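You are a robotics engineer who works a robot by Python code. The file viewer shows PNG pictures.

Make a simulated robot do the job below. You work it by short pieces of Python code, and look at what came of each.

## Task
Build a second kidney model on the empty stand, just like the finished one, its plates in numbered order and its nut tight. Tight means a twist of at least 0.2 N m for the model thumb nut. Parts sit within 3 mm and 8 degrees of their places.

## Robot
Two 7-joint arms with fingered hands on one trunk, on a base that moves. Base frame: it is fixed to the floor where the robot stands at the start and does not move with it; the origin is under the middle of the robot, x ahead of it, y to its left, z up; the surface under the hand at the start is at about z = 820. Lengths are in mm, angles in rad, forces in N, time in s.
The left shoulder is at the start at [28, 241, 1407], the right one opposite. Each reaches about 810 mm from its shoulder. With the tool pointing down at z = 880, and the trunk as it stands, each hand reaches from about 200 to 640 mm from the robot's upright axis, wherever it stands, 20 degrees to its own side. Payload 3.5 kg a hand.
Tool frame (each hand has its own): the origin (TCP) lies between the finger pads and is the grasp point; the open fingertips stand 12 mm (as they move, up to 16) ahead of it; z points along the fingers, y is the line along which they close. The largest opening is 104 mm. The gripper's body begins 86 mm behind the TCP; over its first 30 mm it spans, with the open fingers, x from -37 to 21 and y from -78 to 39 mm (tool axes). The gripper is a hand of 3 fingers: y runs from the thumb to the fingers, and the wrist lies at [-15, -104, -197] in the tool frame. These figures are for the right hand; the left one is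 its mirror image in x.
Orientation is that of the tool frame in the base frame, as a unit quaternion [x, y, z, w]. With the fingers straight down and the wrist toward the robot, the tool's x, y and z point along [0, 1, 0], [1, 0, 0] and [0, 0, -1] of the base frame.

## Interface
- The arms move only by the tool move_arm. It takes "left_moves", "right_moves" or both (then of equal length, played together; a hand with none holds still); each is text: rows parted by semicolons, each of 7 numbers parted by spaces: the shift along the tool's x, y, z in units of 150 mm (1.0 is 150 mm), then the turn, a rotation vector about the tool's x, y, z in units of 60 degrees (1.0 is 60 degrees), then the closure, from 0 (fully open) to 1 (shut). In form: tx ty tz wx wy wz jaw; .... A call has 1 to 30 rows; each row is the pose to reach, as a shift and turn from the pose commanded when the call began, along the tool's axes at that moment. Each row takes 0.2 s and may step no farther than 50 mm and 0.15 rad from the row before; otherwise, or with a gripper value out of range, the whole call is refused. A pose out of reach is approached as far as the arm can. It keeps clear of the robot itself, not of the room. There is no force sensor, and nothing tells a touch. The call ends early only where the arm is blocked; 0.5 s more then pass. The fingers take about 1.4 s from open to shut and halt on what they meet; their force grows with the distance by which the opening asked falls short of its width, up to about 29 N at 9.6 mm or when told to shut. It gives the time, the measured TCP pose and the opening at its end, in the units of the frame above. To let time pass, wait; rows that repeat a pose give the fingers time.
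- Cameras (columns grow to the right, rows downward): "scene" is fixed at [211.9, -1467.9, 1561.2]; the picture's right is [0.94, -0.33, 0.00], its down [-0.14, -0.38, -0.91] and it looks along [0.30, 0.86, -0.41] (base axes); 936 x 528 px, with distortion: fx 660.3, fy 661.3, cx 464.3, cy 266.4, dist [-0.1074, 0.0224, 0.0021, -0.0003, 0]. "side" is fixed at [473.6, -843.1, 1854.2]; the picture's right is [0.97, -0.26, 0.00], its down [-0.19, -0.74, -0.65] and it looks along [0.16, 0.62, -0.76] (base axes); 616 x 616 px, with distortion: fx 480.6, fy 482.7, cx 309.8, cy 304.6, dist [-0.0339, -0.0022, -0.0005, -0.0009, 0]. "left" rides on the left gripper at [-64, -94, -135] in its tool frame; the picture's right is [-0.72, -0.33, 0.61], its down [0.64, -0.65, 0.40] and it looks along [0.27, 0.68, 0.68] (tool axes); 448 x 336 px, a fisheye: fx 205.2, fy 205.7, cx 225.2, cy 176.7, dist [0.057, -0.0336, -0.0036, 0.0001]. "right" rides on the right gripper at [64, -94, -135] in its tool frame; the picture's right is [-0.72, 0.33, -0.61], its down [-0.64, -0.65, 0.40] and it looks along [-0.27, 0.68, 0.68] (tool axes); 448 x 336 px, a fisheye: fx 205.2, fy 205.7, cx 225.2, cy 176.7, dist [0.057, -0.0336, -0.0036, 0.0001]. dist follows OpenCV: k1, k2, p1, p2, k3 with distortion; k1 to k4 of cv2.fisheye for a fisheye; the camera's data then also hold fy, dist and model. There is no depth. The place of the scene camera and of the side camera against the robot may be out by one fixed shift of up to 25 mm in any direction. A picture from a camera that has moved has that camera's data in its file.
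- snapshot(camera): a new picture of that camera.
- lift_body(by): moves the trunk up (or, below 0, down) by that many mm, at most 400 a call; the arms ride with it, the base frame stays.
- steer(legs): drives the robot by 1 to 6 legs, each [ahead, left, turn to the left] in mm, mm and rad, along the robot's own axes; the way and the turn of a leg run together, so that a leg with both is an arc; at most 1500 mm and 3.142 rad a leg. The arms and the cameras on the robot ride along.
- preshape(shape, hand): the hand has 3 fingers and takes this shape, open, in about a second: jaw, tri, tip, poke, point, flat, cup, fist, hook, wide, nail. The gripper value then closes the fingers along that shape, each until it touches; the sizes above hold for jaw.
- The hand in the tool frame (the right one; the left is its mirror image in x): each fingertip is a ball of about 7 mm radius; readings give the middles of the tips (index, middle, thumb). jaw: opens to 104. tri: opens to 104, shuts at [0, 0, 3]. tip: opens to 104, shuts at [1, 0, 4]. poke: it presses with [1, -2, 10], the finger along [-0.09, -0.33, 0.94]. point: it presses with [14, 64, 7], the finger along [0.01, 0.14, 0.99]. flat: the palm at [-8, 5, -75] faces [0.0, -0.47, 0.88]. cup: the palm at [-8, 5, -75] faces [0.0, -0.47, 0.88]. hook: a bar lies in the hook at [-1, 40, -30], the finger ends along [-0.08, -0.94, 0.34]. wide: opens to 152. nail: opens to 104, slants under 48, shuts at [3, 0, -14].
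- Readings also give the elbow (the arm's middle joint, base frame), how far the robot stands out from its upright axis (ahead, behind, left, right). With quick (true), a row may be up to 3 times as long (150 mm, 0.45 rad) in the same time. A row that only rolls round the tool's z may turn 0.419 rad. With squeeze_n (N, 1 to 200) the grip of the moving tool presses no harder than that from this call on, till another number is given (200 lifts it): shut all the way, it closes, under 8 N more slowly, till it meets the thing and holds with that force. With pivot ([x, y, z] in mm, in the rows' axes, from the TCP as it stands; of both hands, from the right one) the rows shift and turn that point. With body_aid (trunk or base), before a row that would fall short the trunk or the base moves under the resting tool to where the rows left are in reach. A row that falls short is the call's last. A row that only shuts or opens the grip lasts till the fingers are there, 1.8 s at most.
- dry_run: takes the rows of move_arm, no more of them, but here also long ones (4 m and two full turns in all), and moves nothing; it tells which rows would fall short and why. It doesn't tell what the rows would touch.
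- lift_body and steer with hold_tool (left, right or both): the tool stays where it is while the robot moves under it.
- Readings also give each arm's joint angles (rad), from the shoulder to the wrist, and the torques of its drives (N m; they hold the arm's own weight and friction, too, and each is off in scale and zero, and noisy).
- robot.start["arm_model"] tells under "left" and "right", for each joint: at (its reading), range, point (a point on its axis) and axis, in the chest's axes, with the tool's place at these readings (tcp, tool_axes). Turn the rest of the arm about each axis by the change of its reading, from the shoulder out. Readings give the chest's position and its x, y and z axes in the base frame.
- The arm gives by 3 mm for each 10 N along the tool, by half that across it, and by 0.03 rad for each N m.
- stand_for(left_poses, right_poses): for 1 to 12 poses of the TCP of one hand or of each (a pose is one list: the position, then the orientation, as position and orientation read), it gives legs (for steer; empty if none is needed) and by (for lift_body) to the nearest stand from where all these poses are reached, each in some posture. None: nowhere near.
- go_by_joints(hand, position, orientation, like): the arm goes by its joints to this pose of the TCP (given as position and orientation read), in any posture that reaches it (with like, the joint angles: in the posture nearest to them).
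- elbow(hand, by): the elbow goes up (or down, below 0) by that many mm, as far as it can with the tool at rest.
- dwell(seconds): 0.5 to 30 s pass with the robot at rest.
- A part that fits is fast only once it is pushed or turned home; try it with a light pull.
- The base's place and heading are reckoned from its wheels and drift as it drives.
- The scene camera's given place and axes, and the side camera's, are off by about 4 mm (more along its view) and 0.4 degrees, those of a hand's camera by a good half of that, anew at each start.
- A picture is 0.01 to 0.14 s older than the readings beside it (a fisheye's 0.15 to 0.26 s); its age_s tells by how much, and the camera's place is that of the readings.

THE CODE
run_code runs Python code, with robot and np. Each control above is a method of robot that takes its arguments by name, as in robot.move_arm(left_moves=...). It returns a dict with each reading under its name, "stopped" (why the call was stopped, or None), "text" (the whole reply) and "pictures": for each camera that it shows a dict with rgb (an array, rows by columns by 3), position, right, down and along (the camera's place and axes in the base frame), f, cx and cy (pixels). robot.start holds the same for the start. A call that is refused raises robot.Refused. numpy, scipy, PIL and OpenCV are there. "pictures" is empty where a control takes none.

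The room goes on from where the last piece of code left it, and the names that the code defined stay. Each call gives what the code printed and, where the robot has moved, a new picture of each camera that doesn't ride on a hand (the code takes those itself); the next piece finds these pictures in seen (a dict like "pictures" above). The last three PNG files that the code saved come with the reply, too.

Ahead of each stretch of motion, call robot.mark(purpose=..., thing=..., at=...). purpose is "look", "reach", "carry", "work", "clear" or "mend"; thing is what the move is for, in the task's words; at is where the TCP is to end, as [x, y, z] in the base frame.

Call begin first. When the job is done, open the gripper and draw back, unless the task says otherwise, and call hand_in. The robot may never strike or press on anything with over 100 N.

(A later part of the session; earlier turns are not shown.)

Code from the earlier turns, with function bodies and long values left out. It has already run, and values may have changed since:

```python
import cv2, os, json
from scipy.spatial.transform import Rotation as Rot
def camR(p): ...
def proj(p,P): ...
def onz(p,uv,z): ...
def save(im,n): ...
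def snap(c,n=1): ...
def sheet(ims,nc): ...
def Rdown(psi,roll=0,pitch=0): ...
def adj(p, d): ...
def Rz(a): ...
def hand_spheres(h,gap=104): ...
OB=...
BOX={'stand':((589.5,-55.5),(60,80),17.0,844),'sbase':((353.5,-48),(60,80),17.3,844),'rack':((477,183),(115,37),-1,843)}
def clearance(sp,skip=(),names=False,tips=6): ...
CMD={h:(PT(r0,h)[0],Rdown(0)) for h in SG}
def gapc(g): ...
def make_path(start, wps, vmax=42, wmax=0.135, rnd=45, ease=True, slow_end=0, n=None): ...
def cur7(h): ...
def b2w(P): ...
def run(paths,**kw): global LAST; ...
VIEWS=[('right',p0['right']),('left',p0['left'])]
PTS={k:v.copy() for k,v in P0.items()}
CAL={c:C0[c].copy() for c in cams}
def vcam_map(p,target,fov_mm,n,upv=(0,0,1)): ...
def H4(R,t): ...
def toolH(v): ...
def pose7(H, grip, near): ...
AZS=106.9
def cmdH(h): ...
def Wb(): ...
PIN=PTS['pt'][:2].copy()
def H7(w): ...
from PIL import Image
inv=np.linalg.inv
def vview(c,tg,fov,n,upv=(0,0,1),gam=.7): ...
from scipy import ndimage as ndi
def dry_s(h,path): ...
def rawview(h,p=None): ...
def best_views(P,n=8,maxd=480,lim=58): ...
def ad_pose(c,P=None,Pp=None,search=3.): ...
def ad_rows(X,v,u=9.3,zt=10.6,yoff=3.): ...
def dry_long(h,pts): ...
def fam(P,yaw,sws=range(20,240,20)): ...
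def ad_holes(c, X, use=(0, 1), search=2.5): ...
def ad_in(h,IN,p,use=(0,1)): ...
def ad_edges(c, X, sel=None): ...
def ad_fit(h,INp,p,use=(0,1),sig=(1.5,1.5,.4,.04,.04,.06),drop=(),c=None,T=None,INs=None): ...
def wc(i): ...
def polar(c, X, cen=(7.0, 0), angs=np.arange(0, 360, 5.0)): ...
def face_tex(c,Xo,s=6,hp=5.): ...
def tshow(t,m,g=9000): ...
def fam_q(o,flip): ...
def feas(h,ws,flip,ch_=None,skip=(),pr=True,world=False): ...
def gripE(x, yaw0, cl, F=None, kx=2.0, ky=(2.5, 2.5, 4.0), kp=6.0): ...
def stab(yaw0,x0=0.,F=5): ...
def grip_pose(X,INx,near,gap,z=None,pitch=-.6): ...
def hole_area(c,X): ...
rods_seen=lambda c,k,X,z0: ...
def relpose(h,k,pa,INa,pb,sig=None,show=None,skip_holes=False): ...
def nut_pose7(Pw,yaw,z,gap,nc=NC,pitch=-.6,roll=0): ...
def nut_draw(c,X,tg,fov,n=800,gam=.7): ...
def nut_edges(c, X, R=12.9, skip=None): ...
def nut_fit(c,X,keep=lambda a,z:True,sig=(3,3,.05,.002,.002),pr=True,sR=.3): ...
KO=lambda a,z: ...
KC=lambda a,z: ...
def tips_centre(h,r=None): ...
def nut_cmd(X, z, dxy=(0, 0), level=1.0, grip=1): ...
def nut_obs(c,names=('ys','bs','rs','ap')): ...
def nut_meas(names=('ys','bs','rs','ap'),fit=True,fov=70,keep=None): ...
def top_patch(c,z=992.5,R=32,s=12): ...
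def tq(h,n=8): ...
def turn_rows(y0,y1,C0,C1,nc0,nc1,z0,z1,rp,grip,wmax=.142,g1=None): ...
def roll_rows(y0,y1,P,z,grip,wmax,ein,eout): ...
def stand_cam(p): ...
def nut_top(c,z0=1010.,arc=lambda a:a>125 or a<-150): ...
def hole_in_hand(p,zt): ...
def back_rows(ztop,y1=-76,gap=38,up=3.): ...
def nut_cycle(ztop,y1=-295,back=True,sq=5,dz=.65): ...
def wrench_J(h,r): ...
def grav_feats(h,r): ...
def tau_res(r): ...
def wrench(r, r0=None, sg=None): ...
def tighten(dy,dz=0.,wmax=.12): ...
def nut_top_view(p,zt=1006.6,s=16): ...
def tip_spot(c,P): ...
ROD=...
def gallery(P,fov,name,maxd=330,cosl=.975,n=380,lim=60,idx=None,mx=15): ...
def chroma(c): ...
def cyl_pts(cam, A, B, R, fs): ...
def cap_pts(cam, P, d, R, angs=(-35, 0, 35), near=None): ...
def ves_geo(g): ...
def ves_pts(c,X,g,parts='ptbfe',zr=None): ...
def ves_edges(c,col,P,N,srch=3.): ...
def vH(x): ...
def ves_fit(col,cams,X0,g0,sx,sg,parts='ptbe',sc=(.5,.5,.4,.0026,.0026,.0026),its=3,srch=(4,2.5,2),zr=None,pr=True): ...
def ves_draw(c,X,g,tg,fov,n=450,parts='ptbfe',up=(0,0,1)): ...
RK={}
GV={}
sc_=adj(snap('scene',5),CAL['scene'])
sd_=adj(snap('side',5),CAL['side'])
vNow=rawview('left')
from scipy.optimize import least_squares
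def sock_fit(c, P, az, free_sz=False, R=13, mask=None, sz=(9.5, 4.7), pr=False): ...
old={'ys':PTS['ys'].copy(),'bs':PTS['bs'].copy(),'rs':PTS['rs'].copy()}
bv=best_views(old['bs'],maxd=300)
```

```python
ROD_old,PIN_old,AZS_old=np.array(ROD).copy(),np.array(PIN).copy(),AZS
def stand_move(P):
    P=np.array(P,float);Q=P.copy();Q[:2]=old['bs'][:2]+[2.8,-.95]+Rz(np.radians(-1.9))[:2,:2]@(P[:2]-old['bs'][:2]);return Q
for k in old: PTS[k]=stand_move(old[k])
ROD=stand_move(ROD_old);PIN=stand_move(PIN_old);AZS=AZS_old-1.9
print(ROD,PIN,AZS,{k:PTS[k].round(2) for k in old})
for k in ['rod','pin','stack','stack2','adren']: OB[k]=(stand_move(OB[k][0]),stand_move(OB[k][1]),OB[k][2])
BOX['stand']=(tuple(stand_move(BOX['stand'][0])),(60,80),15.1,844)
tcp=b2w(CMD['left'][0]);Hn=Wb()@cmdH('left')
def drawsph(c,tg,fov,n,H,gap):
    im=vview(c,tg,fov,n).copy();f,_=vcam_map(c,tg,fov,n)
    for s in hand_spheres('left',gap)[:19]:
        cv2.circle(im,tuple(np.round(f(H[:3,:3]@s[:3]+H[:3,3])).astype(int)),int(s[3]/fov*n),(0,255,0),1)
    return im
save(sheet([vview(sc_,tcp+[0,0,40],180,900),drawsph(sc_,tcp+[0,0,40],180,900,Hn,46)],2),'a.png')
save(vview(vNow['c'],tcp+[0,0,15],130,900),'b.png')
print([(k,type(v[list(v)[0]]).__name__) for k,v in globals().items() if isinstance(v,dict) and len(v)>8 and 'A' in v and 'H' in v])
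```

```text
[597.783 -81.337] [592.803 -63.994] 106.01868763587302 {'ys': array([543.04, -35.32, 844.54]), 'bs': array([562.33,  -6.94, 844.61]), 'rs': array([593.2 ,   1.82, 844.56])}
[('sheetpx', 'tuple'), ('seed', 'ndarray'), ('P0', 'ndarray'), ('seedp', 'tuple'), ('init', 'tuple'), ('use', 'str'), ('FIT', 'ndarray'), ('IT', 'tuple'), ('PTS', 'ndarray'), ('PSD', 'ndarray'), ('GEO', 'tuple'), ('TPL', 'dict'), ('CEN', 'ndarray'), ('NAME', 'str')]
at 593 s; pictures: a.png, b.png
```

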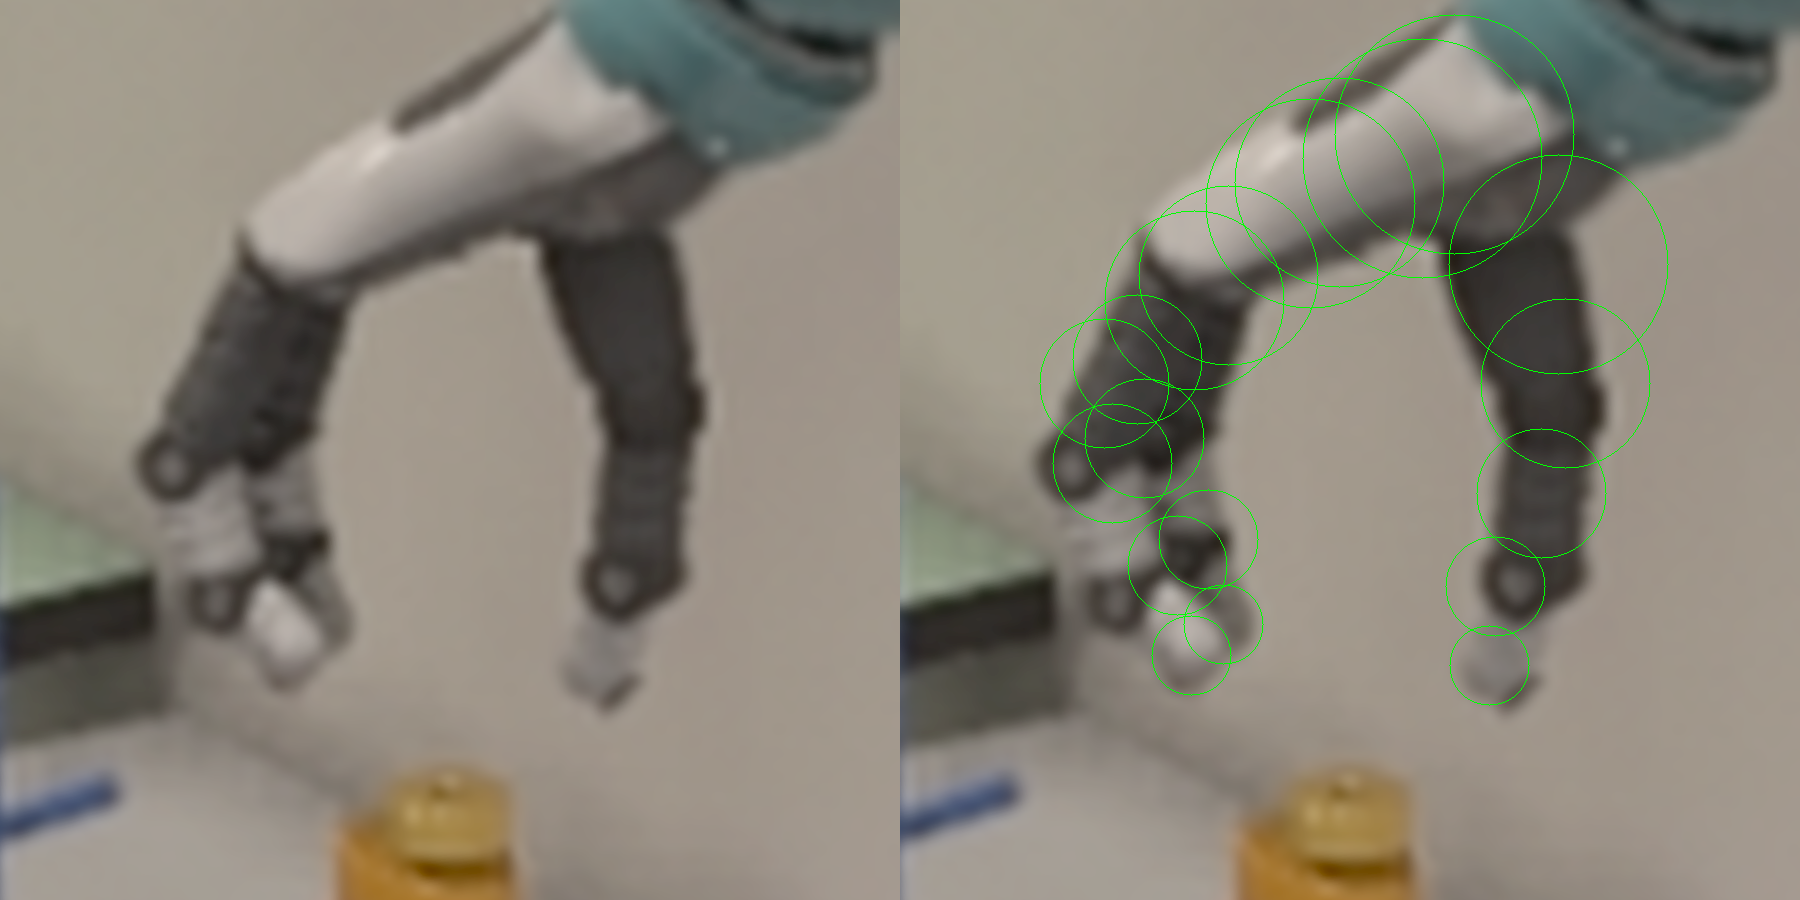

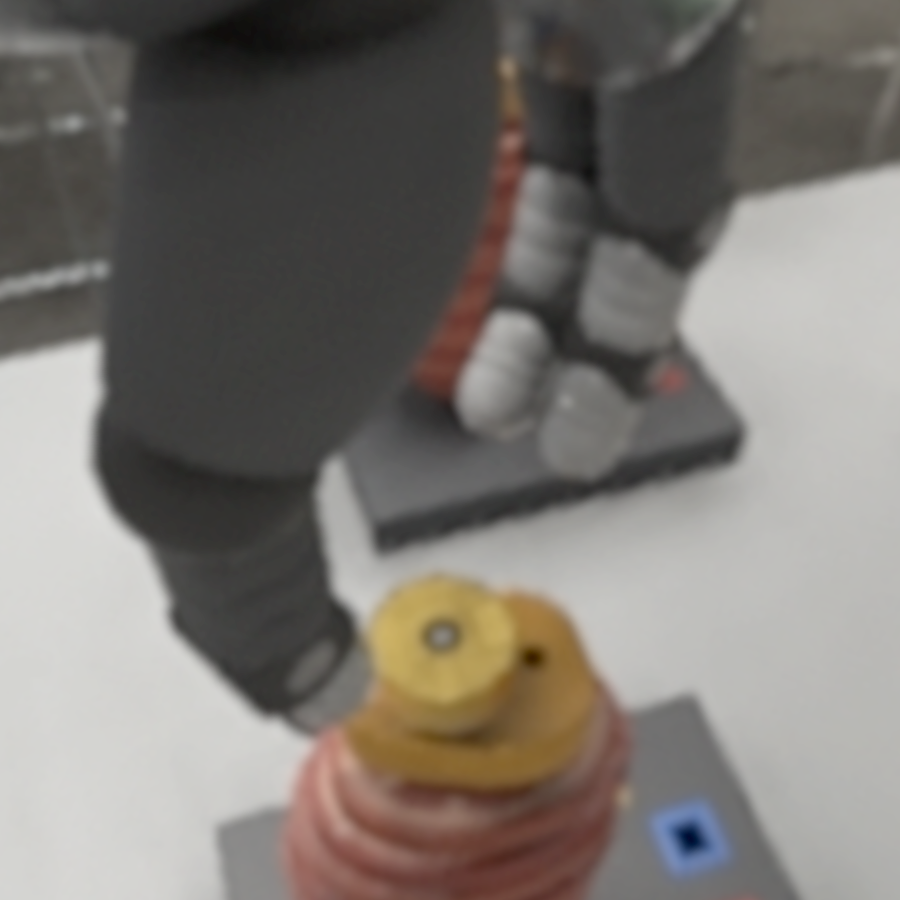

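```python
def pl(P,psi,tilt=0,azt=0,gap=30,off=(2,0,3.5)):
    # tool pose (reading frame row) that has the pinch point at the world point P, the hand leaning by tilt toward azimuth azt
    R=Rot.from_rotvec(np.radians(tilt)*np.array([-np.sin(np.radians(azt)),np.cos(np.radians(azt)),0])).as_matrix()@Rdown(psi)
    return pose7(inv(Wb())@H4(R,np.array(P,float)-R@np.array(off,float)),gapc(gap),psi)
py=RK['yel'][:3,3]+[0,0,29];qy=PTS['ys']+[0,0,30]
for fl in (1,0):
    print('flip',fl,'pick yellow');feas('left',[pl(py,p) for p in (-250,-235,-220,-205,-190,-70,-52,-35)],fl,skip=('yel','yel2'))
    print('place yellow');feas('left',[pl(qy,p,t,143) for p in (-320,-307,-295,-283,-140,-127,-115) for t in (0,12)],fl)
```

```text
flip 1 pick yellow
[ 393.  191.  875. -250.] sw (np.int64(20), np.int64(150)) best 110 mar 0.45 arm 100 torso 171 [-0.4  1.2 -0.6  2.  -2.4  1.6  0.1] hand 20 rack
[ 393.  191.  875. -235.] sw (np.int64(10), np.int64(140)) best 110 mar 0.49 arm 89 torso 197 [-0.3  1.2 -0.6  1.9 -2.2  1.5  0.2] hand 20 rack
[ 392.  192.  875. -220.] sw (np.int64(70), np.int64(140)) best 100 mar 0.41 arm 78 torso 224 [-0.5  1.1 -0.3  1.8 -2.1  1.6  0.3] hand 11 red
[ 392.  192.  875. -205.] sw (np.int64(70), np.int64(150)) best 100 mar 0.45 arm 71 torso 251 [-0.5  1.1 -0.2  1.8 -2.   1.6  0.4] hand 2 red
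[ 391.  192.  875. -190.] sw (np.int64(-40), np.int64(150)) best 100 mar 0.49 arm 69 torso 271 [-0.6  1.  -0.1  1.7 -1.9  1.5  0.5] hand -10 red
[389. 190. 875. -70.] sw (np.int64(10), np.int64(180)) best 50 mar 0.49 arm 142 torso 68 [-0.6  0.1  1.   1.7 -1.9  1.5  1.4] hand 20 rack
[390. 189. 875. -52.] sw (np.int64(30), np.int64(100)) best 60 mar 0.43 arm 165 torso 66 [-0.7  0.1  0.9  1.8 -1.9  1.2  1.7] hand 20 rack
[390. 189. 875. -35.] sw (np.int64(50), np.int64(100)) best 60 mar 0.35 arm 180 torso 40 [-0.7 -0.1  0.9  1.9 -2.   1.   2. ] hand 15 red
place yellow
[ 536.  -28.  878. -320.] sw (np.int64(0), np.int64(130)) best 120 mar 0.29 arm 97 torso 138 [ 1.2  0.8 -2.3  1.8 -2.5  1.4 -0.3] hand 13 stack
[ 536.  -28.  878. -320.] sw (np.int64(0), np.int64(130)) best 0 mar 0.35 arm 16 torso 7 [-0.3 -0.   0.1  1.9  2.5  1.2 -1.7] hand 16 snut
[ 537.  -28.  878. -307.] sw (np.int64(0), np.int64(130)) best 110 mar 0.45 arm 101 torso 153 [ 1.1  0.8 -2.1  1.7 -2.4  1.5 -0.3] hand 15 stack2
[ 536.  -27.  878. -307.] sw (np.int64(0), np.int64(130)) best 120 mar 0.28 arm 83 torso 120 [ 1.2  0.8 -2.3  1.8 -2.6  1.4  0.1] hand 20 stand
[ 537.  -27.  878. -295.] sw (np.int64(0), np.int64(130)) best 100 mar 0.40 arm 100 torso 171 [ 1.   0.8 -1.8  1.7 -2.4  1.6 -0.2] hand 13 stack
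[ 536.  -27.  878. -294.] sw (np.int64(0), np.int64(130)) best 110 mar 0.37 arm 90 torso 136 [ 1.1  0.8 -2.1  1.8 -2.5  1.5  0.1] hand 19 stand
[ 537.  -27.  878. -283.] sw (np.int64(0), np.int64(130)) best 100 mar 0.40 arm 89 torso 192 [ 1.   0.8 -1.8  1.6 -2.2  1.6 -0.1] hand 4 stack
[ 536.  -26.  878. -282.] sw (np.int64(0), np.int64(130)) best 100 mar 0.44 arm 98 torso 156 [ 0.9  0.8 -1.8  1.7 -2.4  1.6  0.1] hand 16 stack
[ 534.  -25.  878. -140.] sw (np.int64(10), np.int64(140)) best 50 mar 0.40 arm 97 torso 187 [ 0.2  0.6 -0.2  1.2 -1.9  1.6  1.2] hand 2 adren
[ 533.  -25.  878. -140.] sw (np.int64(0), np.int64(140)) best 50 mar 0.53 arm 93 torso 188 [ 0.   0.6 -0.   1.4 -1.9  1.5  1.1] hand 20 stand
[ 533.  -25.  878. -127.] sw (np.int64(0), np.int64(140)) best 50 mar 0.51 arm 96 torso 188 [ 0.1  0.6 -0.1  1.3 -1.8  1.5  1.4] hand 7 stack2
[ 533.  -25.  878. -127.] sw (np.int64(-10), np.int64(140)) best 50 mar 0.64 arm 82 torso 186 [-0.1  0.6  0.   1.5 -1.8  1.4  1.2] hand 20 stack
[ 533.  -26.  878. -115.] sw (np.int64(-10), np.int64(140)) best 50 mar 0.62 arm 91 torso 188 [ 0.   0.6 -0.   1.4 -1.8  1.4  1.5] hand 7 stack
[ 533.  -25.  878. -114.] sw (np.int64(-20), np.int64(140)) best 50 mar 0.75 arm 73 torso 181 [-0.2  0.6  0.1  1.5 -1.8  1.3  1.4] hand 15 stack
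flip 0 pick yellow
[ 393.  191.  875. -250.] sw (np.int64(20), np.int64(150)) best 140 mar 0.27 arm 105 torso 171 [ 0.9  1.3 -2.1  2.   0.9 -1.2 -2.7] hand 20 rack
[ 393.  191.  875. -235.] sw (np.int64(10), np.int64(140)) best 140 mar 0.32 arm 98 torso 197 [ 1.   1.3 -2.2  1.9  1.2 -1.1 -2.7] hand 20 rack
[ 392.  192.  875. -220.] sw (np.int64(90), np.int64(140)) best 140 mar 0.35 arm 92 torso 224 [ 1.   1.3 -2.1  1.8  1.4 -1.1 -2.7] hand 11 red
[ 392.  192.  875. -205.] sw (np.int64(80), np.int64(150)) best 140 mar 0.36 arm 87 torso 251 [ 0.9  1.4 -2.   1.8  1.5 -1.  -2.6] hand 2 red
[ 391.  192.  875. -190.] sw (np.int64(-40), np.int64(150)) best 120 mar 0.39 arm 77 torso 276 [-0.4  1.3 -0.5  1.7  1.5 -1.3 -2.6] hand -10 red
[389. 190. 875. -70.] sw (np.int64(10), np.int64(180)) best 50 mar 0.49 arm 142 torso 68 [-0.6  0.1  1.   1.7  1.2 -1.5 -1.7] hand 20 rack
[390. 189. 875. -52.] sw (np.int64(30), np.int64(100)) best 60 mar 0.43 arm 165 torso 66 [-0.7  0.1  0.9  1.8  1.3 -1.2 -1.4] hand 20 rack
[390. 189. 875. -35.] sw (np.int64(-40), np.int64(100)) best 60 mar 0.35 arm 180 torso 40 [-0.7 -0.1  0.9  1.9  1.2 -1.  -1.2] hand 15 red
place yellow
[ 536.  -28.  878. -320.] sw (np.int64(0), np.int64(130)) best 90 mar 0.41 arm 81 torso 138 [ 0.7  0.9 -1.5  1.8  0.4 -1.6  2.5] hand 13 stack
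[ 536.  -28.  878. -320.] sw (np.int64(0), np.int64(110)) best 80 mar 0.44 arm 57 torso 107 [ 0.3  0.9 -1.2  1.9  0.  -1.6  2.5] hand 16 snut
[ 537.  -28.  878. -307.] sw (np.int64(0), np.int64(110)) best 90 mar 0.35 arm 89 torso 153 [ 0.7  0.8 -1.5  1.7  0.5 -1.7  2.7] hand 15 stack2
[ 536.  -27.  878. -307.] sw (np.int64(0), np.int64(130)) best 70 mar 0.34 arm 56 torso 120 [ 0.2  0.8 -1.   1.8  0.1 -1.7  2.5] hand 20 stand
[ 537.  -27.  878. -295.] sw (np.int64(0), np.int64(100)) best 80 mar 0.24 arm 93 torso 171 [ 0.6  0.8 -1.3  1.7  0.5 -1.8  2.7] hand 13 stack
[ 536.  -27.  878. -294.] sw (np.int64(0), np.int64(130)) best 70 mar 0.28 arm 65 torso 136 [ 0.3  0.8 -1.   1.8  0.2 -1.7  2.7] hand 19 stand
[ 537.  -27.  878. -283.] sw (np.int64(0), np.int64(90)) best 80 mar 0.17 arm 88 torso 186 [ 0.6  0.8 -1.3  1.6  0.7 -1.8  2.8] hand 4 stack
[ 536.  -26.  878. -282.] sw (np.int64(0), np.int64(130)) best 60 mar 0.20 arm 72 torso 150 [ 0.2  0.7 -0.8  1.7  0.2 -1.8  2.7] hand 16 stack
[ 534.  -25.  878. -140.] sw (np.int64(10), np.int64(140)) best 50 mar 0.40 arm 97 torso 187 [ 0.2  0.6 -0.2  1.2  1.3 -1.6 -2. ] hand 2 adren
[ 533.  -25.  878. -140.] sw (np.int64(0), np.int64(130)) best 50 mar 0.53 arm 93 torso 188 [ 0.   0.6 -0.   1.4  1.3 -1.5 -2.1] hand 20 stand
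[ 533.  -25.  878. -127.] sw (np.int64(0), np.int64(130)) best 50 mar 0.51 arm 96 torso 188 [ 0.1  0.6 -0.1  1.3  1.3 -1.5 -1.8] hand 7 stack2
[ 533.  -25.  878. -127.] sw (np.int64(-10), np.int64(130)) best 50 mar 0.64 arm 82 torso 186 [-0.1  0.6  0.   1.5  1.3 -1.4 -1.9] hand 20 stack
[ 533.  -26.  878. -115.] sw (np.int64(-20), np.int64(130)) best 50 mar 0.62 arm 91 torso 188 [ 0.   0.6 -0.   1.4  1.3 -1.4 -1.6] hand 7 stack
[ 533.  -25.  878. -114.] sw (np.int64(-40), np.int64(120)) best 50 mar 0.75 arm 73 torso 181 [-0.2  0.6  0.1  1.5  1.3 -1.3 -1.8] hand 15 stack
at 593 s; pictures: none, as the robot has not moved
```

```python
def path_clear(h,path,skip=(),extra=None):
    out=[]
    for w in path:
        H=Wb()@H7(w);hs=hand_spheres(h,104*(1-w[6]))
        c_=clearance(np.c_[H[:3,3]+hs[:,:3]@H[:3,:3].T,hs[:,3]],skip,True);out.append(c_)
    return ' '.join('%d%s'%(c[0],c[1][:5]) for c in out)
OFF=(2.3,1.0,3.5)
OB['yel']=(RK['yel'][:3,3],RK['yel'][:3,3]+[0,0,43],6);OB['yel2']=(RK['yel'][:3,3]+[0,0,44],RK['yel'][:3,3]+ves_geo(GV['yel'])[1],4)
for k in('red','blue'):
    OB[k]=(RK[k][:3,3],RK[k][:3,3]+[0,0,142],GV[k][0]+1);OB[k+'2']=(RK[k][:3,3]+ves_geo(GV[k])[0],RK[k][:3,3]+ves_geo(GV[k])[1],4)
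gy=pl(RK['yel'][:3,3]+[0,0,29],-237,gap=34,off=OFF);pre=gy+[0,0,42,0,0,0,0]
path=make_path(cur7('left'),[np.r_[430,130,1030,-232,0,0,gapc(34)],pre+[0,0,35,0,0,0,0],pre],vmax=42,rnd=70,slow_end=4)
print(gy,len(path),path_clear('left',path));print(dry_s('left',path))
print(path_clear('left',make_path(pre,[gy],vmax=10)))
feas('left',path[::3],1);
print(dry_long('left',[path[4],path[8],pre,gy,gy+[0,0,40,0,0,0,0],np.r_[450,80,915,-275,0,0,.7],pl(PTS['ys']+[0,0,60],-310,off=OFF),pl(PTS['ys']+[0,0,28],-310,off=OFF)]))
```

```text
[ 393.558  190.754  875.5   -236.53     0.       0.       0.673] 13 25rod 24rod 45adren 73adren 107red 79red 57red 46red 45red 37red 29yel2 16yel2 13yel2
every row is in reach
10yel2 7yel2 4yel2 5yel2 5yel2 5yel2 5yel2
[ 581.  -59. 1039. -217.] sw (np.int64(90), np.int64(130)) best 120 mar 0.35 arm 162 torso 245 [ 1.7  0.7 -2.2  1.4 -1.1  1.6  0.4] hand 25 rod
[ 515.   24. 1035. -224.] sw (np.int64(90), np.int64(120)) best 110 mar 0.39 arm 180 torso 267 [ 1.6  1.1 -2.1  1.8 -1.4  1.6  0.5] hand 73 adren
[ 444.  114. 1025. -231.] sw (np.int64(90), np.int64(110)) best 110 mar 0.33 arm 209 torso 207 [ 1.5  1.4 -2.1  2.2 -1.7  1.6  0.5] hand 57 red
[ 398.  183.  958. -236.] sw (np.int64(90), np.int64(120)) best 110 mar 0.34 arm 160 torso 193 [-0.7  1.3 -0.1  2.2 -2.1  1.6  0.3] hand 37 red
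[ 394.  191.  917. -237.] sw (np.int64(80), np.int64(130)) best 110 mar 0.42 arm 125 torso 193 [-0.5  1.3 -0.4  2.1 -2.2  1.6  0.2] hand 13 yel2
every row is in reach
at 593 s; pictures: scene, side
```

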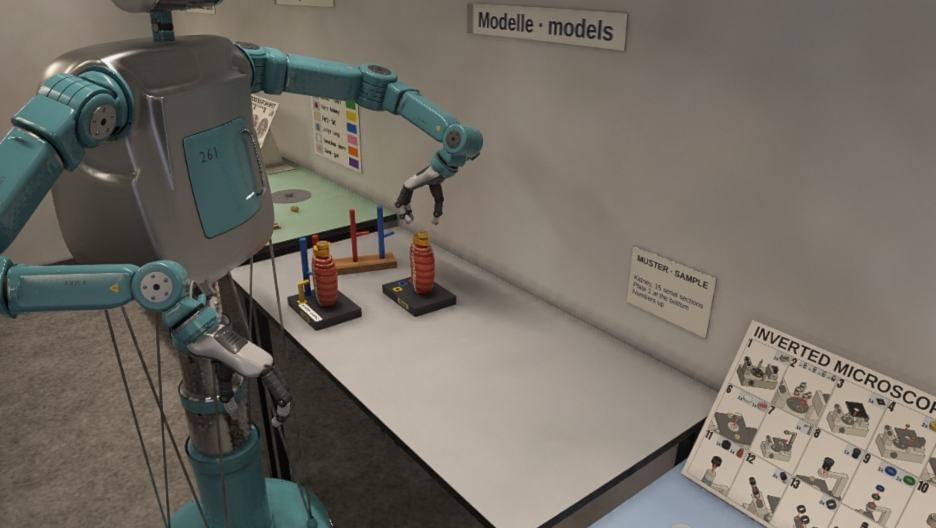

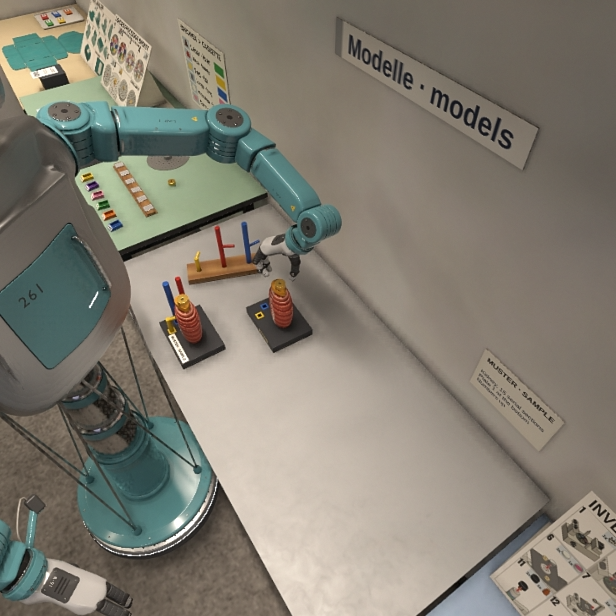

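```python
gy[6]=gapc(40);pre=gy+[0,0,40,0,0,0,0]
path=make_path(cur7('left'),[np.r_[430,130,1030,-232,0,0,gapc(40)],pre+[0,0,35,0,0,0,0],pre],vmax=40,rnd=70,slow_end=4)
robot.mark(purpose='reach',thing='yellow vessel',at=gy[:3].tolist())
r=run({'left':path},squeeze_n=10)
vY0=rawview('left');c=vY0['c']
save(np.array(Image.fromarray(vY0['p']['rgb']).resize((1344,1008),Image.LANCZOS)),'b.png')
save(sheet([vview(c,RK['yel'][:3,3]+[0,0,25],90,800),ves_draw(c,RK['yel'],GV['yel'],RK['yel'][:3,3]+[0,0,25],90,800)],2),'a.png')
```

```text
t596.1 left pos [394.2 191.2 915.2] err [ 0.6  0.4 -0.3] rot err [-0.03  0.11 -0.12] gap 41.2 swivel 133 q [0.95, 1.41, -2.05, 2.03, -2.02, 1.27, 0.43] tips [[-6.0, 26.8, 3.9], [10.6, 27.2, 4.3], [0.1, -28.0, 3.3]]
at 596 s; pictures: scene, side, b.png, a.png
```

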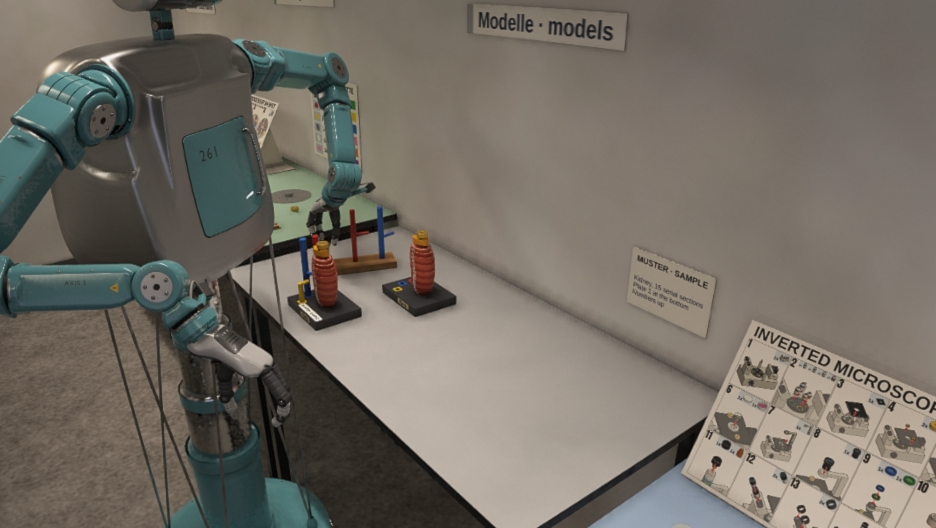

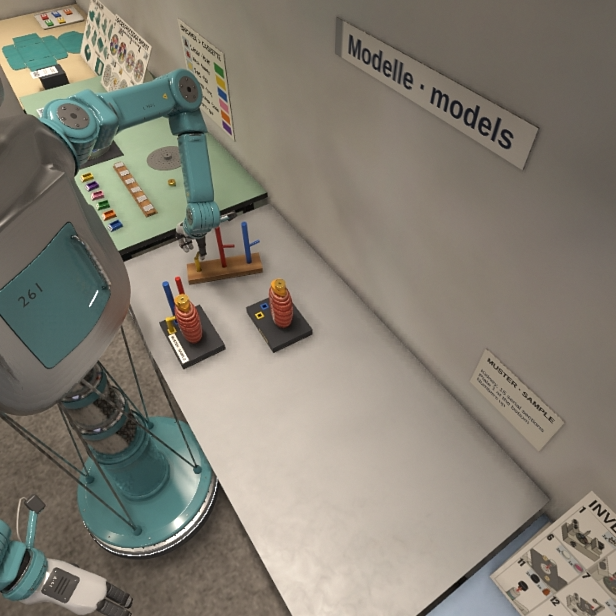

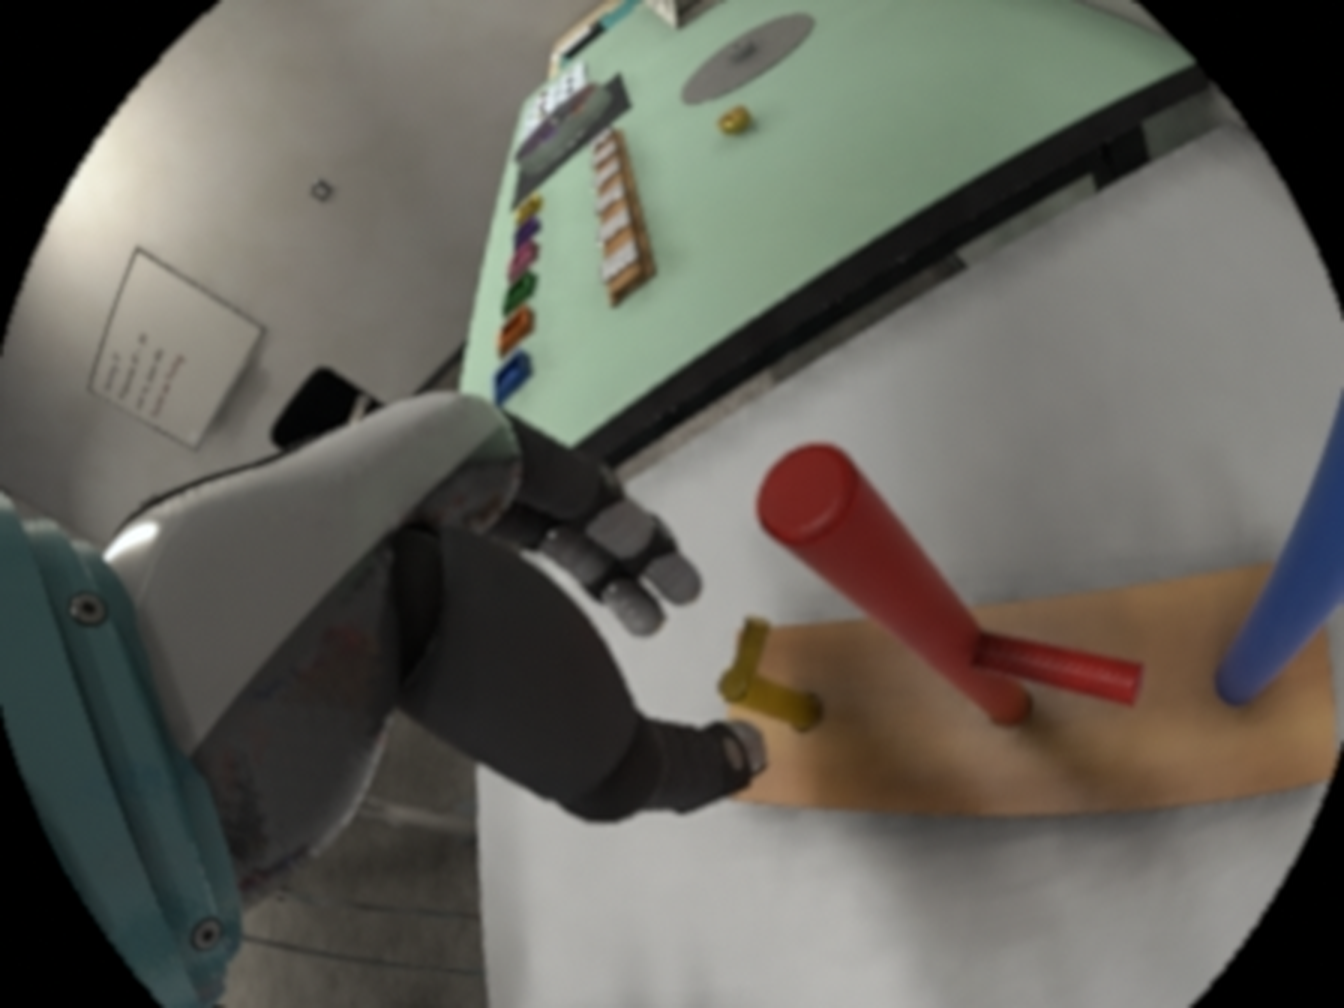

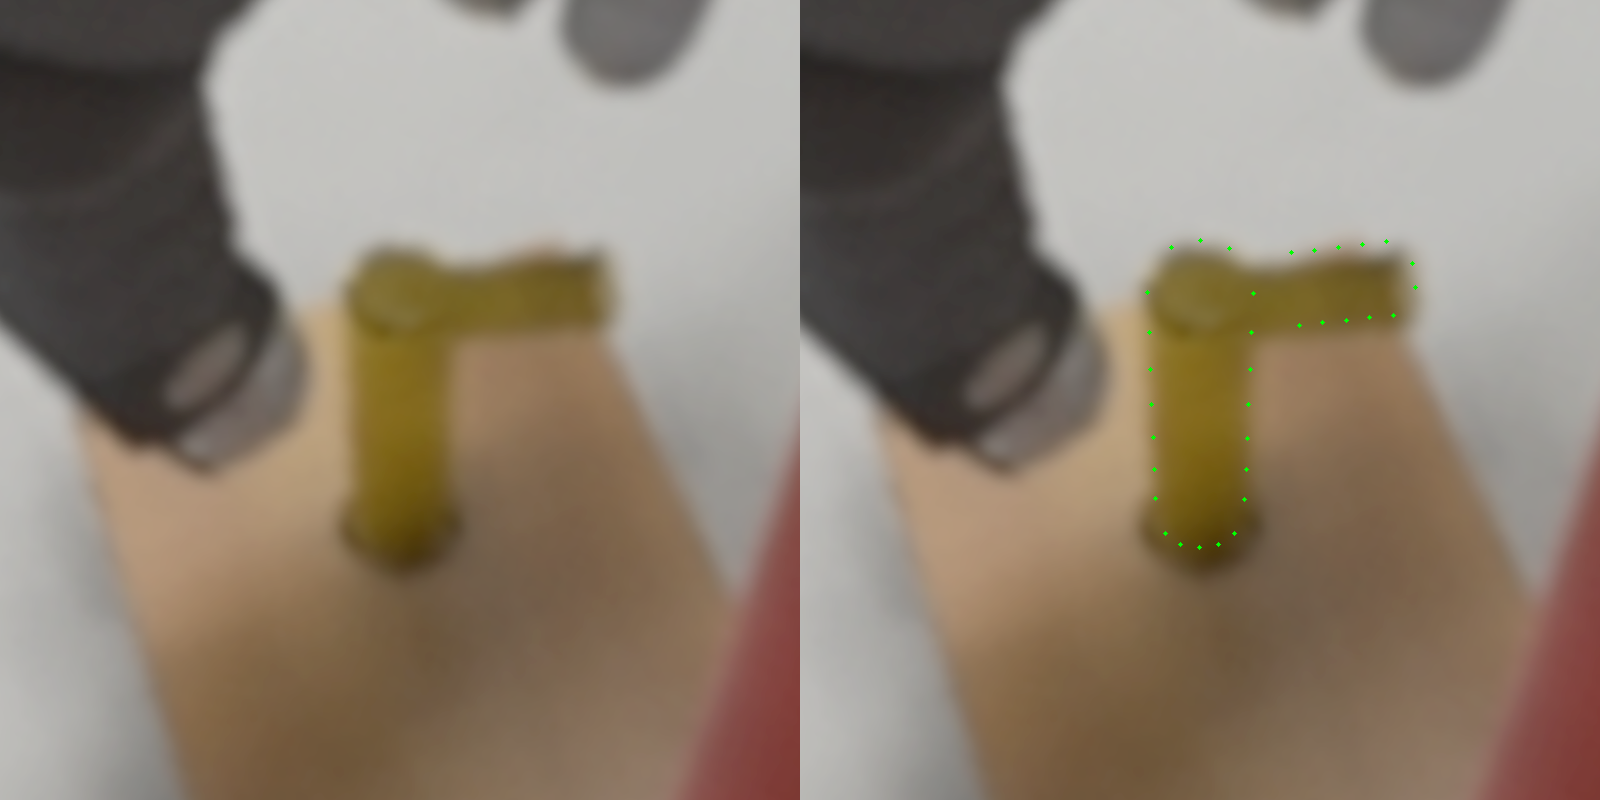

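```python
c=vY0['c']
for col in('yel','red'):
    P=RK[col][:3,3]+[0,0,GV[col][1]/2];bv=best_views(P,maxd=340,lim=55);print(col,[(int(b[0]),b[1],int(np.degrees(np.arctan2(*(P-b[3]['position'])[1::-1])))) for b in bv[:14]])
Xy,gy_,cc=ves_fit('yel',[c,sd_,sc_],RK['yel'],GV['yel'],[2,2,.01,.005,.005],[.3,2,2,4,4,2,.3],parts='ptbe')
print('cam shift',(cc[0]['position']-c['position']).round(2))
Xr,gr_,cc2=ves_fit('red',[c,sd_,sc_],RK['red'],GV['red'],[2,2,.01,.01,.01],[.3,2,2,4,4,2,.3],parts='ptbe')
print('cam shift',(cc2[0]['position']-c['position']).round(2))
save(sheet([ves_draw(cc[0],Xy,gy_,RK['yel'][:3,3]+[0,0,25],90,600),ves_draw(cc2[0],Xr,gr_,RK['red'][:3,3]+[0,0,95],110,600),vview(c,RK['red'][:3,3],50,600),vview(c,RK['blue'][:3,3],50,600),vview(c,RK['yel'][:3,3],50,600)],3),'a.png')
```

```text
yel [(96, 53, -41), (106, 54, -49), (112, 52, -33), (117, 49, -24), (118, 48, -24), (118, 50, -24), (191, 51, -50), (197, 86, -5), (208, 79, -5), (208, 81, -5), (208, 85, -5), (213, 314, 159), (242, 87, -5), (253, 144, 0)]
red [(103, 52, -4), (140, 314, 130), (148, 49, -12), (148, 48, -12), (149, 50, -12), (223, 51, -35), (256, 79, -4), (256, 81, -4), (256, 85, -4), (256, 36, -5), (256, 38, -5), (269, 236, 129), (270, 237, 129), (272, 238, 129)]
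yel foot [401.51 182.46 843.  ] lean [-0.04  0.06] R,H,hb,az,sl,L,rb [ 5.43 46.51 43.8  59.88 20.71 22.08  3.47] 
   sd [0.9  0.6  0.01] [0.25 0.27] [0.1  1.19 1.26 2.52 3.01 0.65 0.1 ] n [27, 27, 10] mad 0.24
cam shift [-0.01  0.07  0.09]
red foot [476.65 180.51 843.  ] lean [ 0.13 -0.01] R,H,hb,az,sl,L,rb [  6.38 147.07  76.34 -20.99   8.12  39.01   3.57] 
   sd [0.63 0.72 0.01] [0.23 0.15] [0.07 0.78 1.15 0.48 1.83 0.61 0.07] n [40, 38, 35] mad 0.23
cam shift [-0.17  0.02  0.01]
at 596 s; pictures: a.png
```

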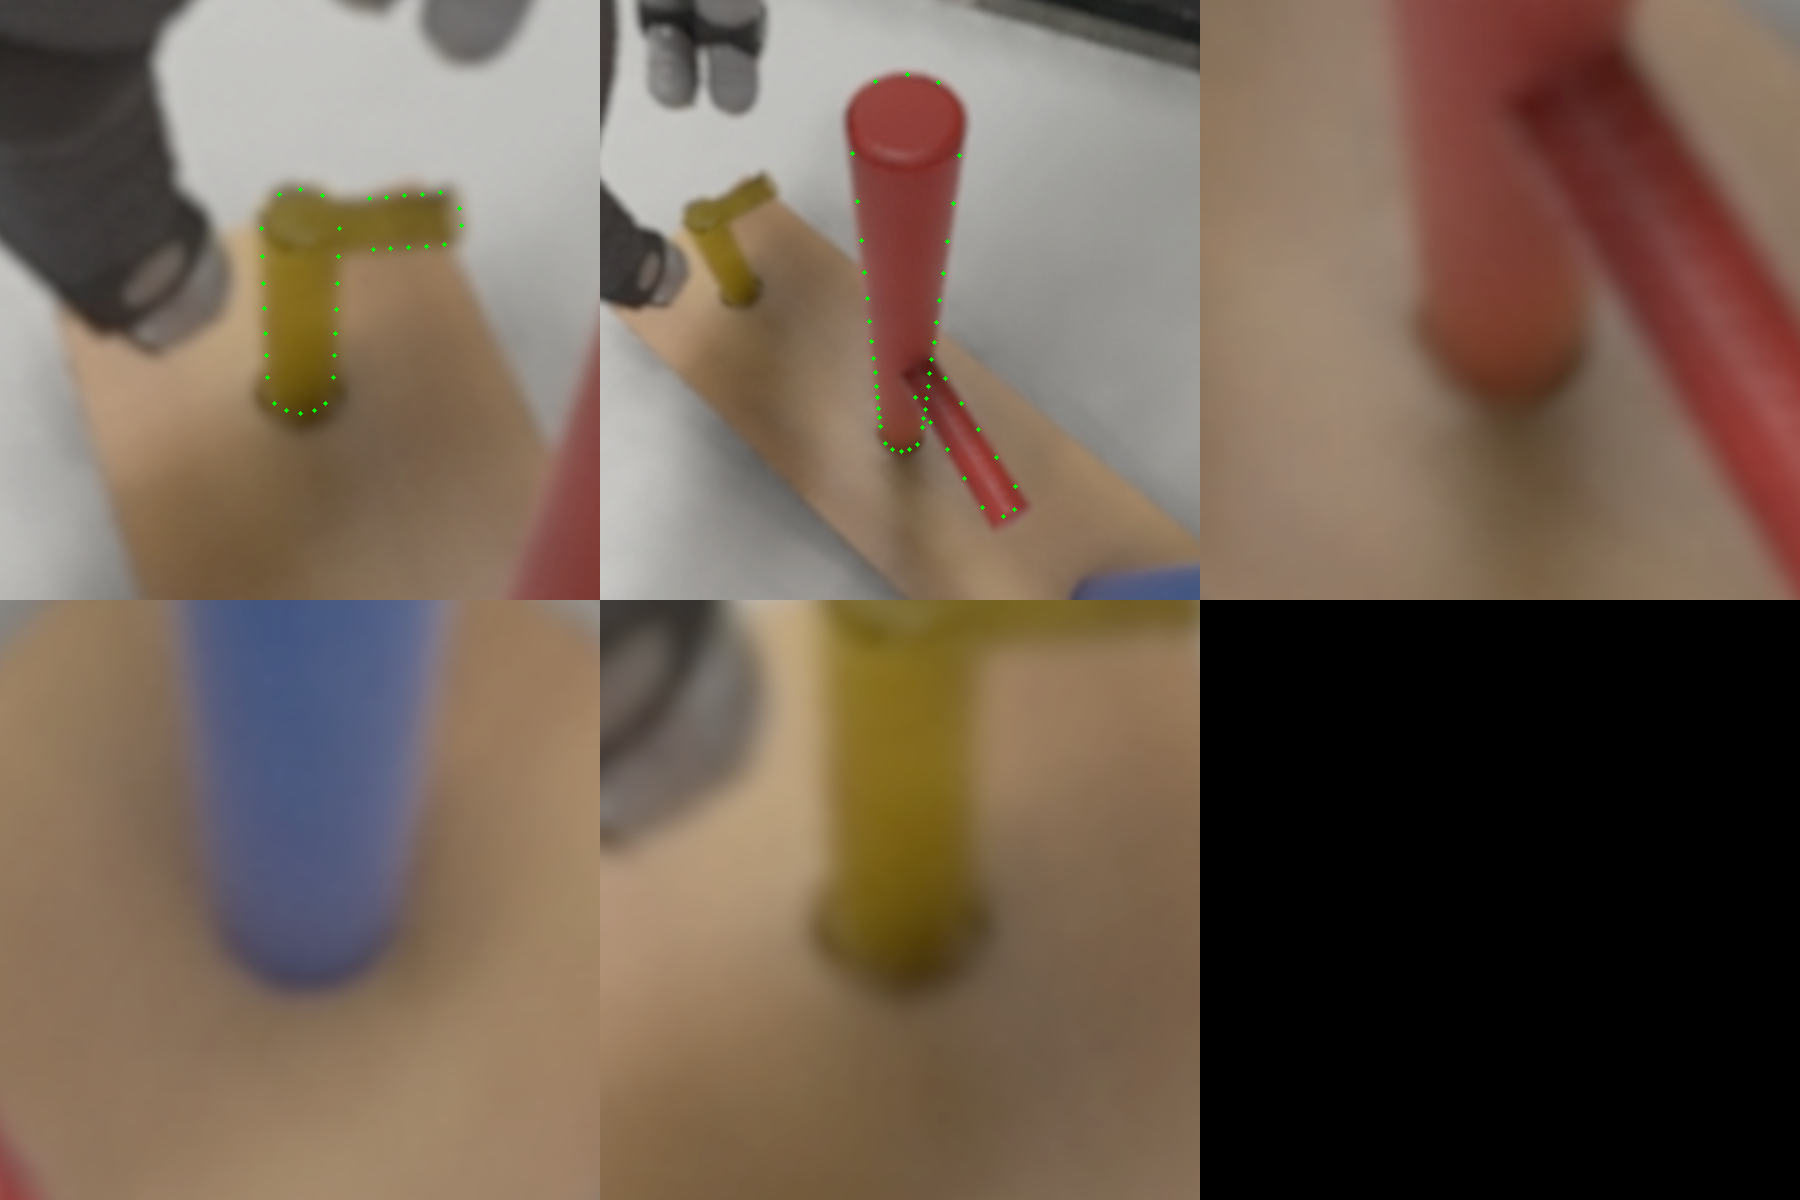

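```python
Xy,gy_,cc=ves_fit('yel',[c,sd_,sc_]+[wc(i) for i in(53,54,52,49,51,86)],RK['yel'],GV['yel'],[2,2,.01,.005,.005],[.3,2,2,4,4,2,.3],parts='ptbe')
print('cam shift at the post',((RK['yel'][:3,3]+[0,0,30]-cc[0]['position'])@camR(cc[0]).T@camR(c)+c['position']-(RK['yel'][:3,3]+[0,0,30])).round(2))
Xr,gr_,cc2=ves_fit('red',[c,sd_,sc_,vNow['c']]+[wc(i) for i in(52,49,51,79,36,236)],RK['red'],GV['red'],[2,2,.01,.01,.01],[.3,2,2,4,4,2,.3],parts='ptbe')
print('cam shift at the post',((RK['red'][:3,3]+[0,0,130]-cc2[0]['position'])@camR(cc2[0]).T@camR(c)+c['position']-(RK['red'][:3,3]+[0,0,130])).round(2))
print(np.round(toolH(vY0)[:3,3],1),b2w(CMD['left'][0]).round(1))
```

```text
yel foot [400.42 183.29 843.  ] lean [ 0.77 -0.32] R,H,hb,az,sl,L,rb [ 5.5  47.91 43.94 60.36 22.78 21.91  3.8 ] 
   sd [0.27 0.23 0.01] [0.13 0.14] [0.04 0.35 0.42 0.32 0.93 0.28 0.04] n [27, 27, 10, 12, 21, 15, 23, 28, 16] mad 0.26
cam shift at the post [ 0.69 -0.61 -0.55]
red foot [475.85 180.46 843.  ] lean [ 0.14 -0.  ] R,H,hb,az,sl,L,rb [  6.18 147.47  76.94 -21.55  10.48  39.22   3.5 ] 
   sd [0.4  0.27 0.01] [0.1  0.12] [0.03 0.34 0.54 0.22 1.   0.33 0.06] n [39, 38, 36, 39, 21, 15, 36, 12, 39, 0] mad 0.26
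cam shift at the post [ 1.13 -0.3   0.19]
[404.2 183.  915. ] [403.4 183.  915.5]
at 596 s; pictures: none, as the robot has not moved
```

```python
gy=pl([400.8,182.6,872],-237,gap=26,off=OFF)
path=make_path(cur7('left'),[np.r_[gy[:2],887,gy[3:6],gapc(38)],gy],vmax=14,rnd=10,slow_end=3)
path=np.vstack([path,np.r_[gy[:6],1]])
r=run({'left':path},squeeze_n=10);rY0=r
vY1=rawview('left');c=vY1['c']
save(sheet([vview(c,RK['yel'][:3,3]+[0,0,25],90,800),ves_draw(c,RK['yel'],GV['yel'],RK['yel'][:3,3]+[0,0,25],90,800)],2),'a.png')
print(tips_centre('left'),wrench(r))
```

```text
t599.1 left pos [394.  191.7 874.6] err [ 0.6  1.  -0.9] rot err [-0.03  0.11 -0.12] gap 5.3 swivel 138 q [0.88, 1.29, -2.06, 1.89, -2.02, 1.18, 0.44] tips [[-6.1, 9.3, 3.5], [11.2, 8.0, 3.5], [-0.9, -10.5, 2.8]]
(array([2. , 0.8]), np.float64(11.7)) [-0.02  0.77 -1.86  0.01  0.01  0.04]
at 599 s; pictures: scene, side, a.png
```

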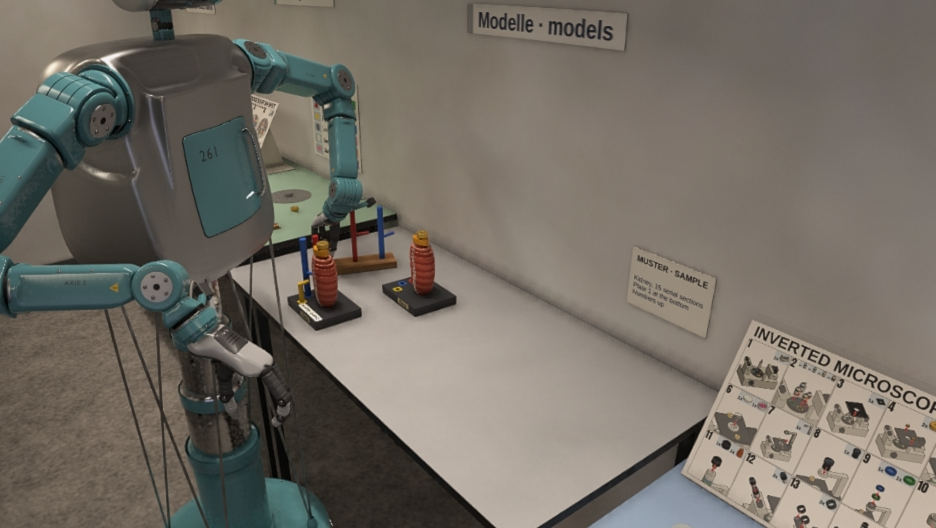

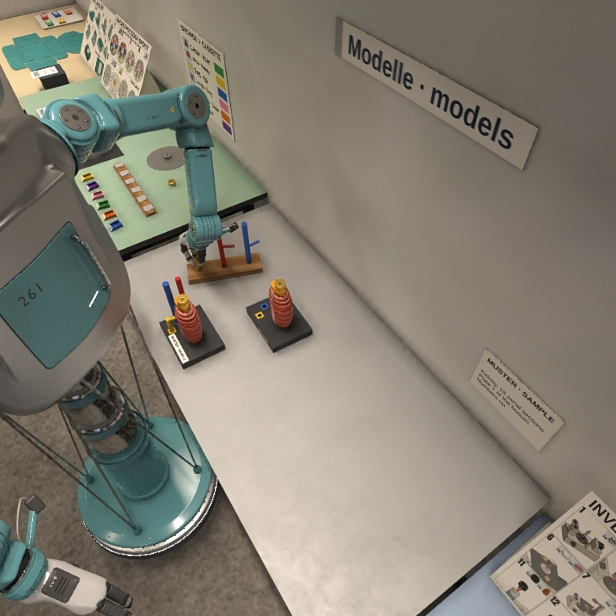

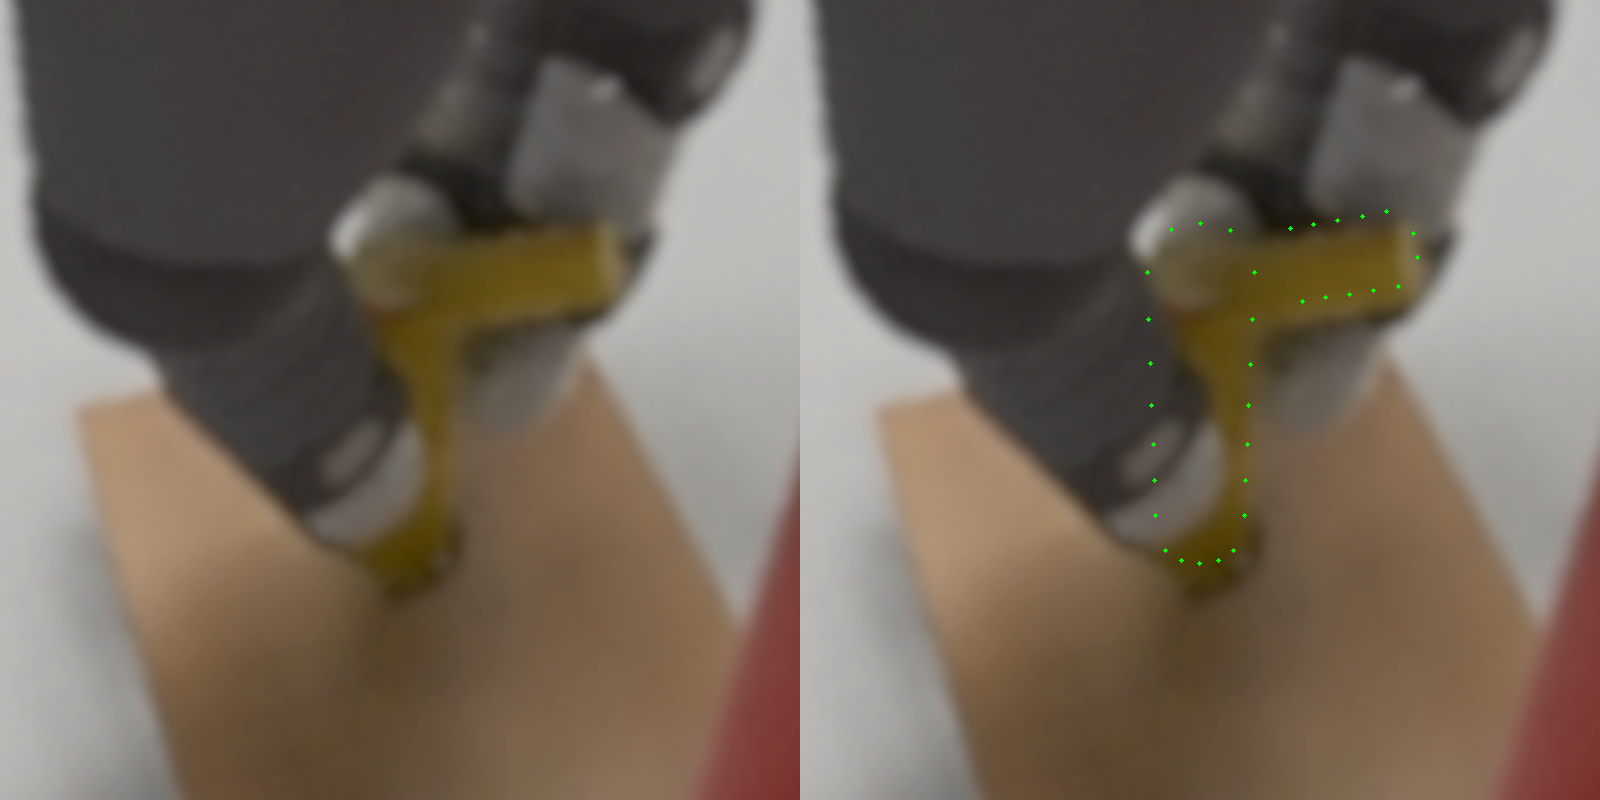

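```python
robot.mark(purpose='carry',thing='yellow vessel',at=pl(PTS['ys']+[0,0,32],-310,off=OFF)[:3].tolist())
w=cur7('left');path=make_path(w,[w+[0,0,42,0,0,0,0]],vmax=9,slow_end=3)
r=run({'left':path});print(tips_centre('left'),wrench(r))
vY2=rawview('left');c=vY2['c'];sdY=adj(snap('side',5),CAL['side']);scY=adj(snap('scene',5),CAL['scene'])
Xl=RK['yel'].copy();Xl[2,3]+=42;tg=Xl[:3,3]+[0,0,5]
save(sheet([vview(c,tg,90,800),ves_draw(c,Xl,GV['yel'],tg,90,800),vview(sdY,tg,120,800),vview(scY,tg,120,800)],2),'a.png')
```

```text
t600.9 left pos [394.6 188.7 917.7] err [ 1.2 -2.   0.2] rot err [ 0.11  0.03 -0.12] gap 5.1 swivel 133 q [0.93, 1.42, -2.03, 2.04, -2.03, 1.28, 0.43] tips [[-6.2, 8.4, 3.1], [12.5, 8.0, 3.7], [-0.1, -10.4, 3.2]]
(array([3., 1.]), np.float64(11.8)) [ 0.06  0.29  0.61  0.    0.01 -0.02]
at 601 s; pictures: scene, side, a.png
```

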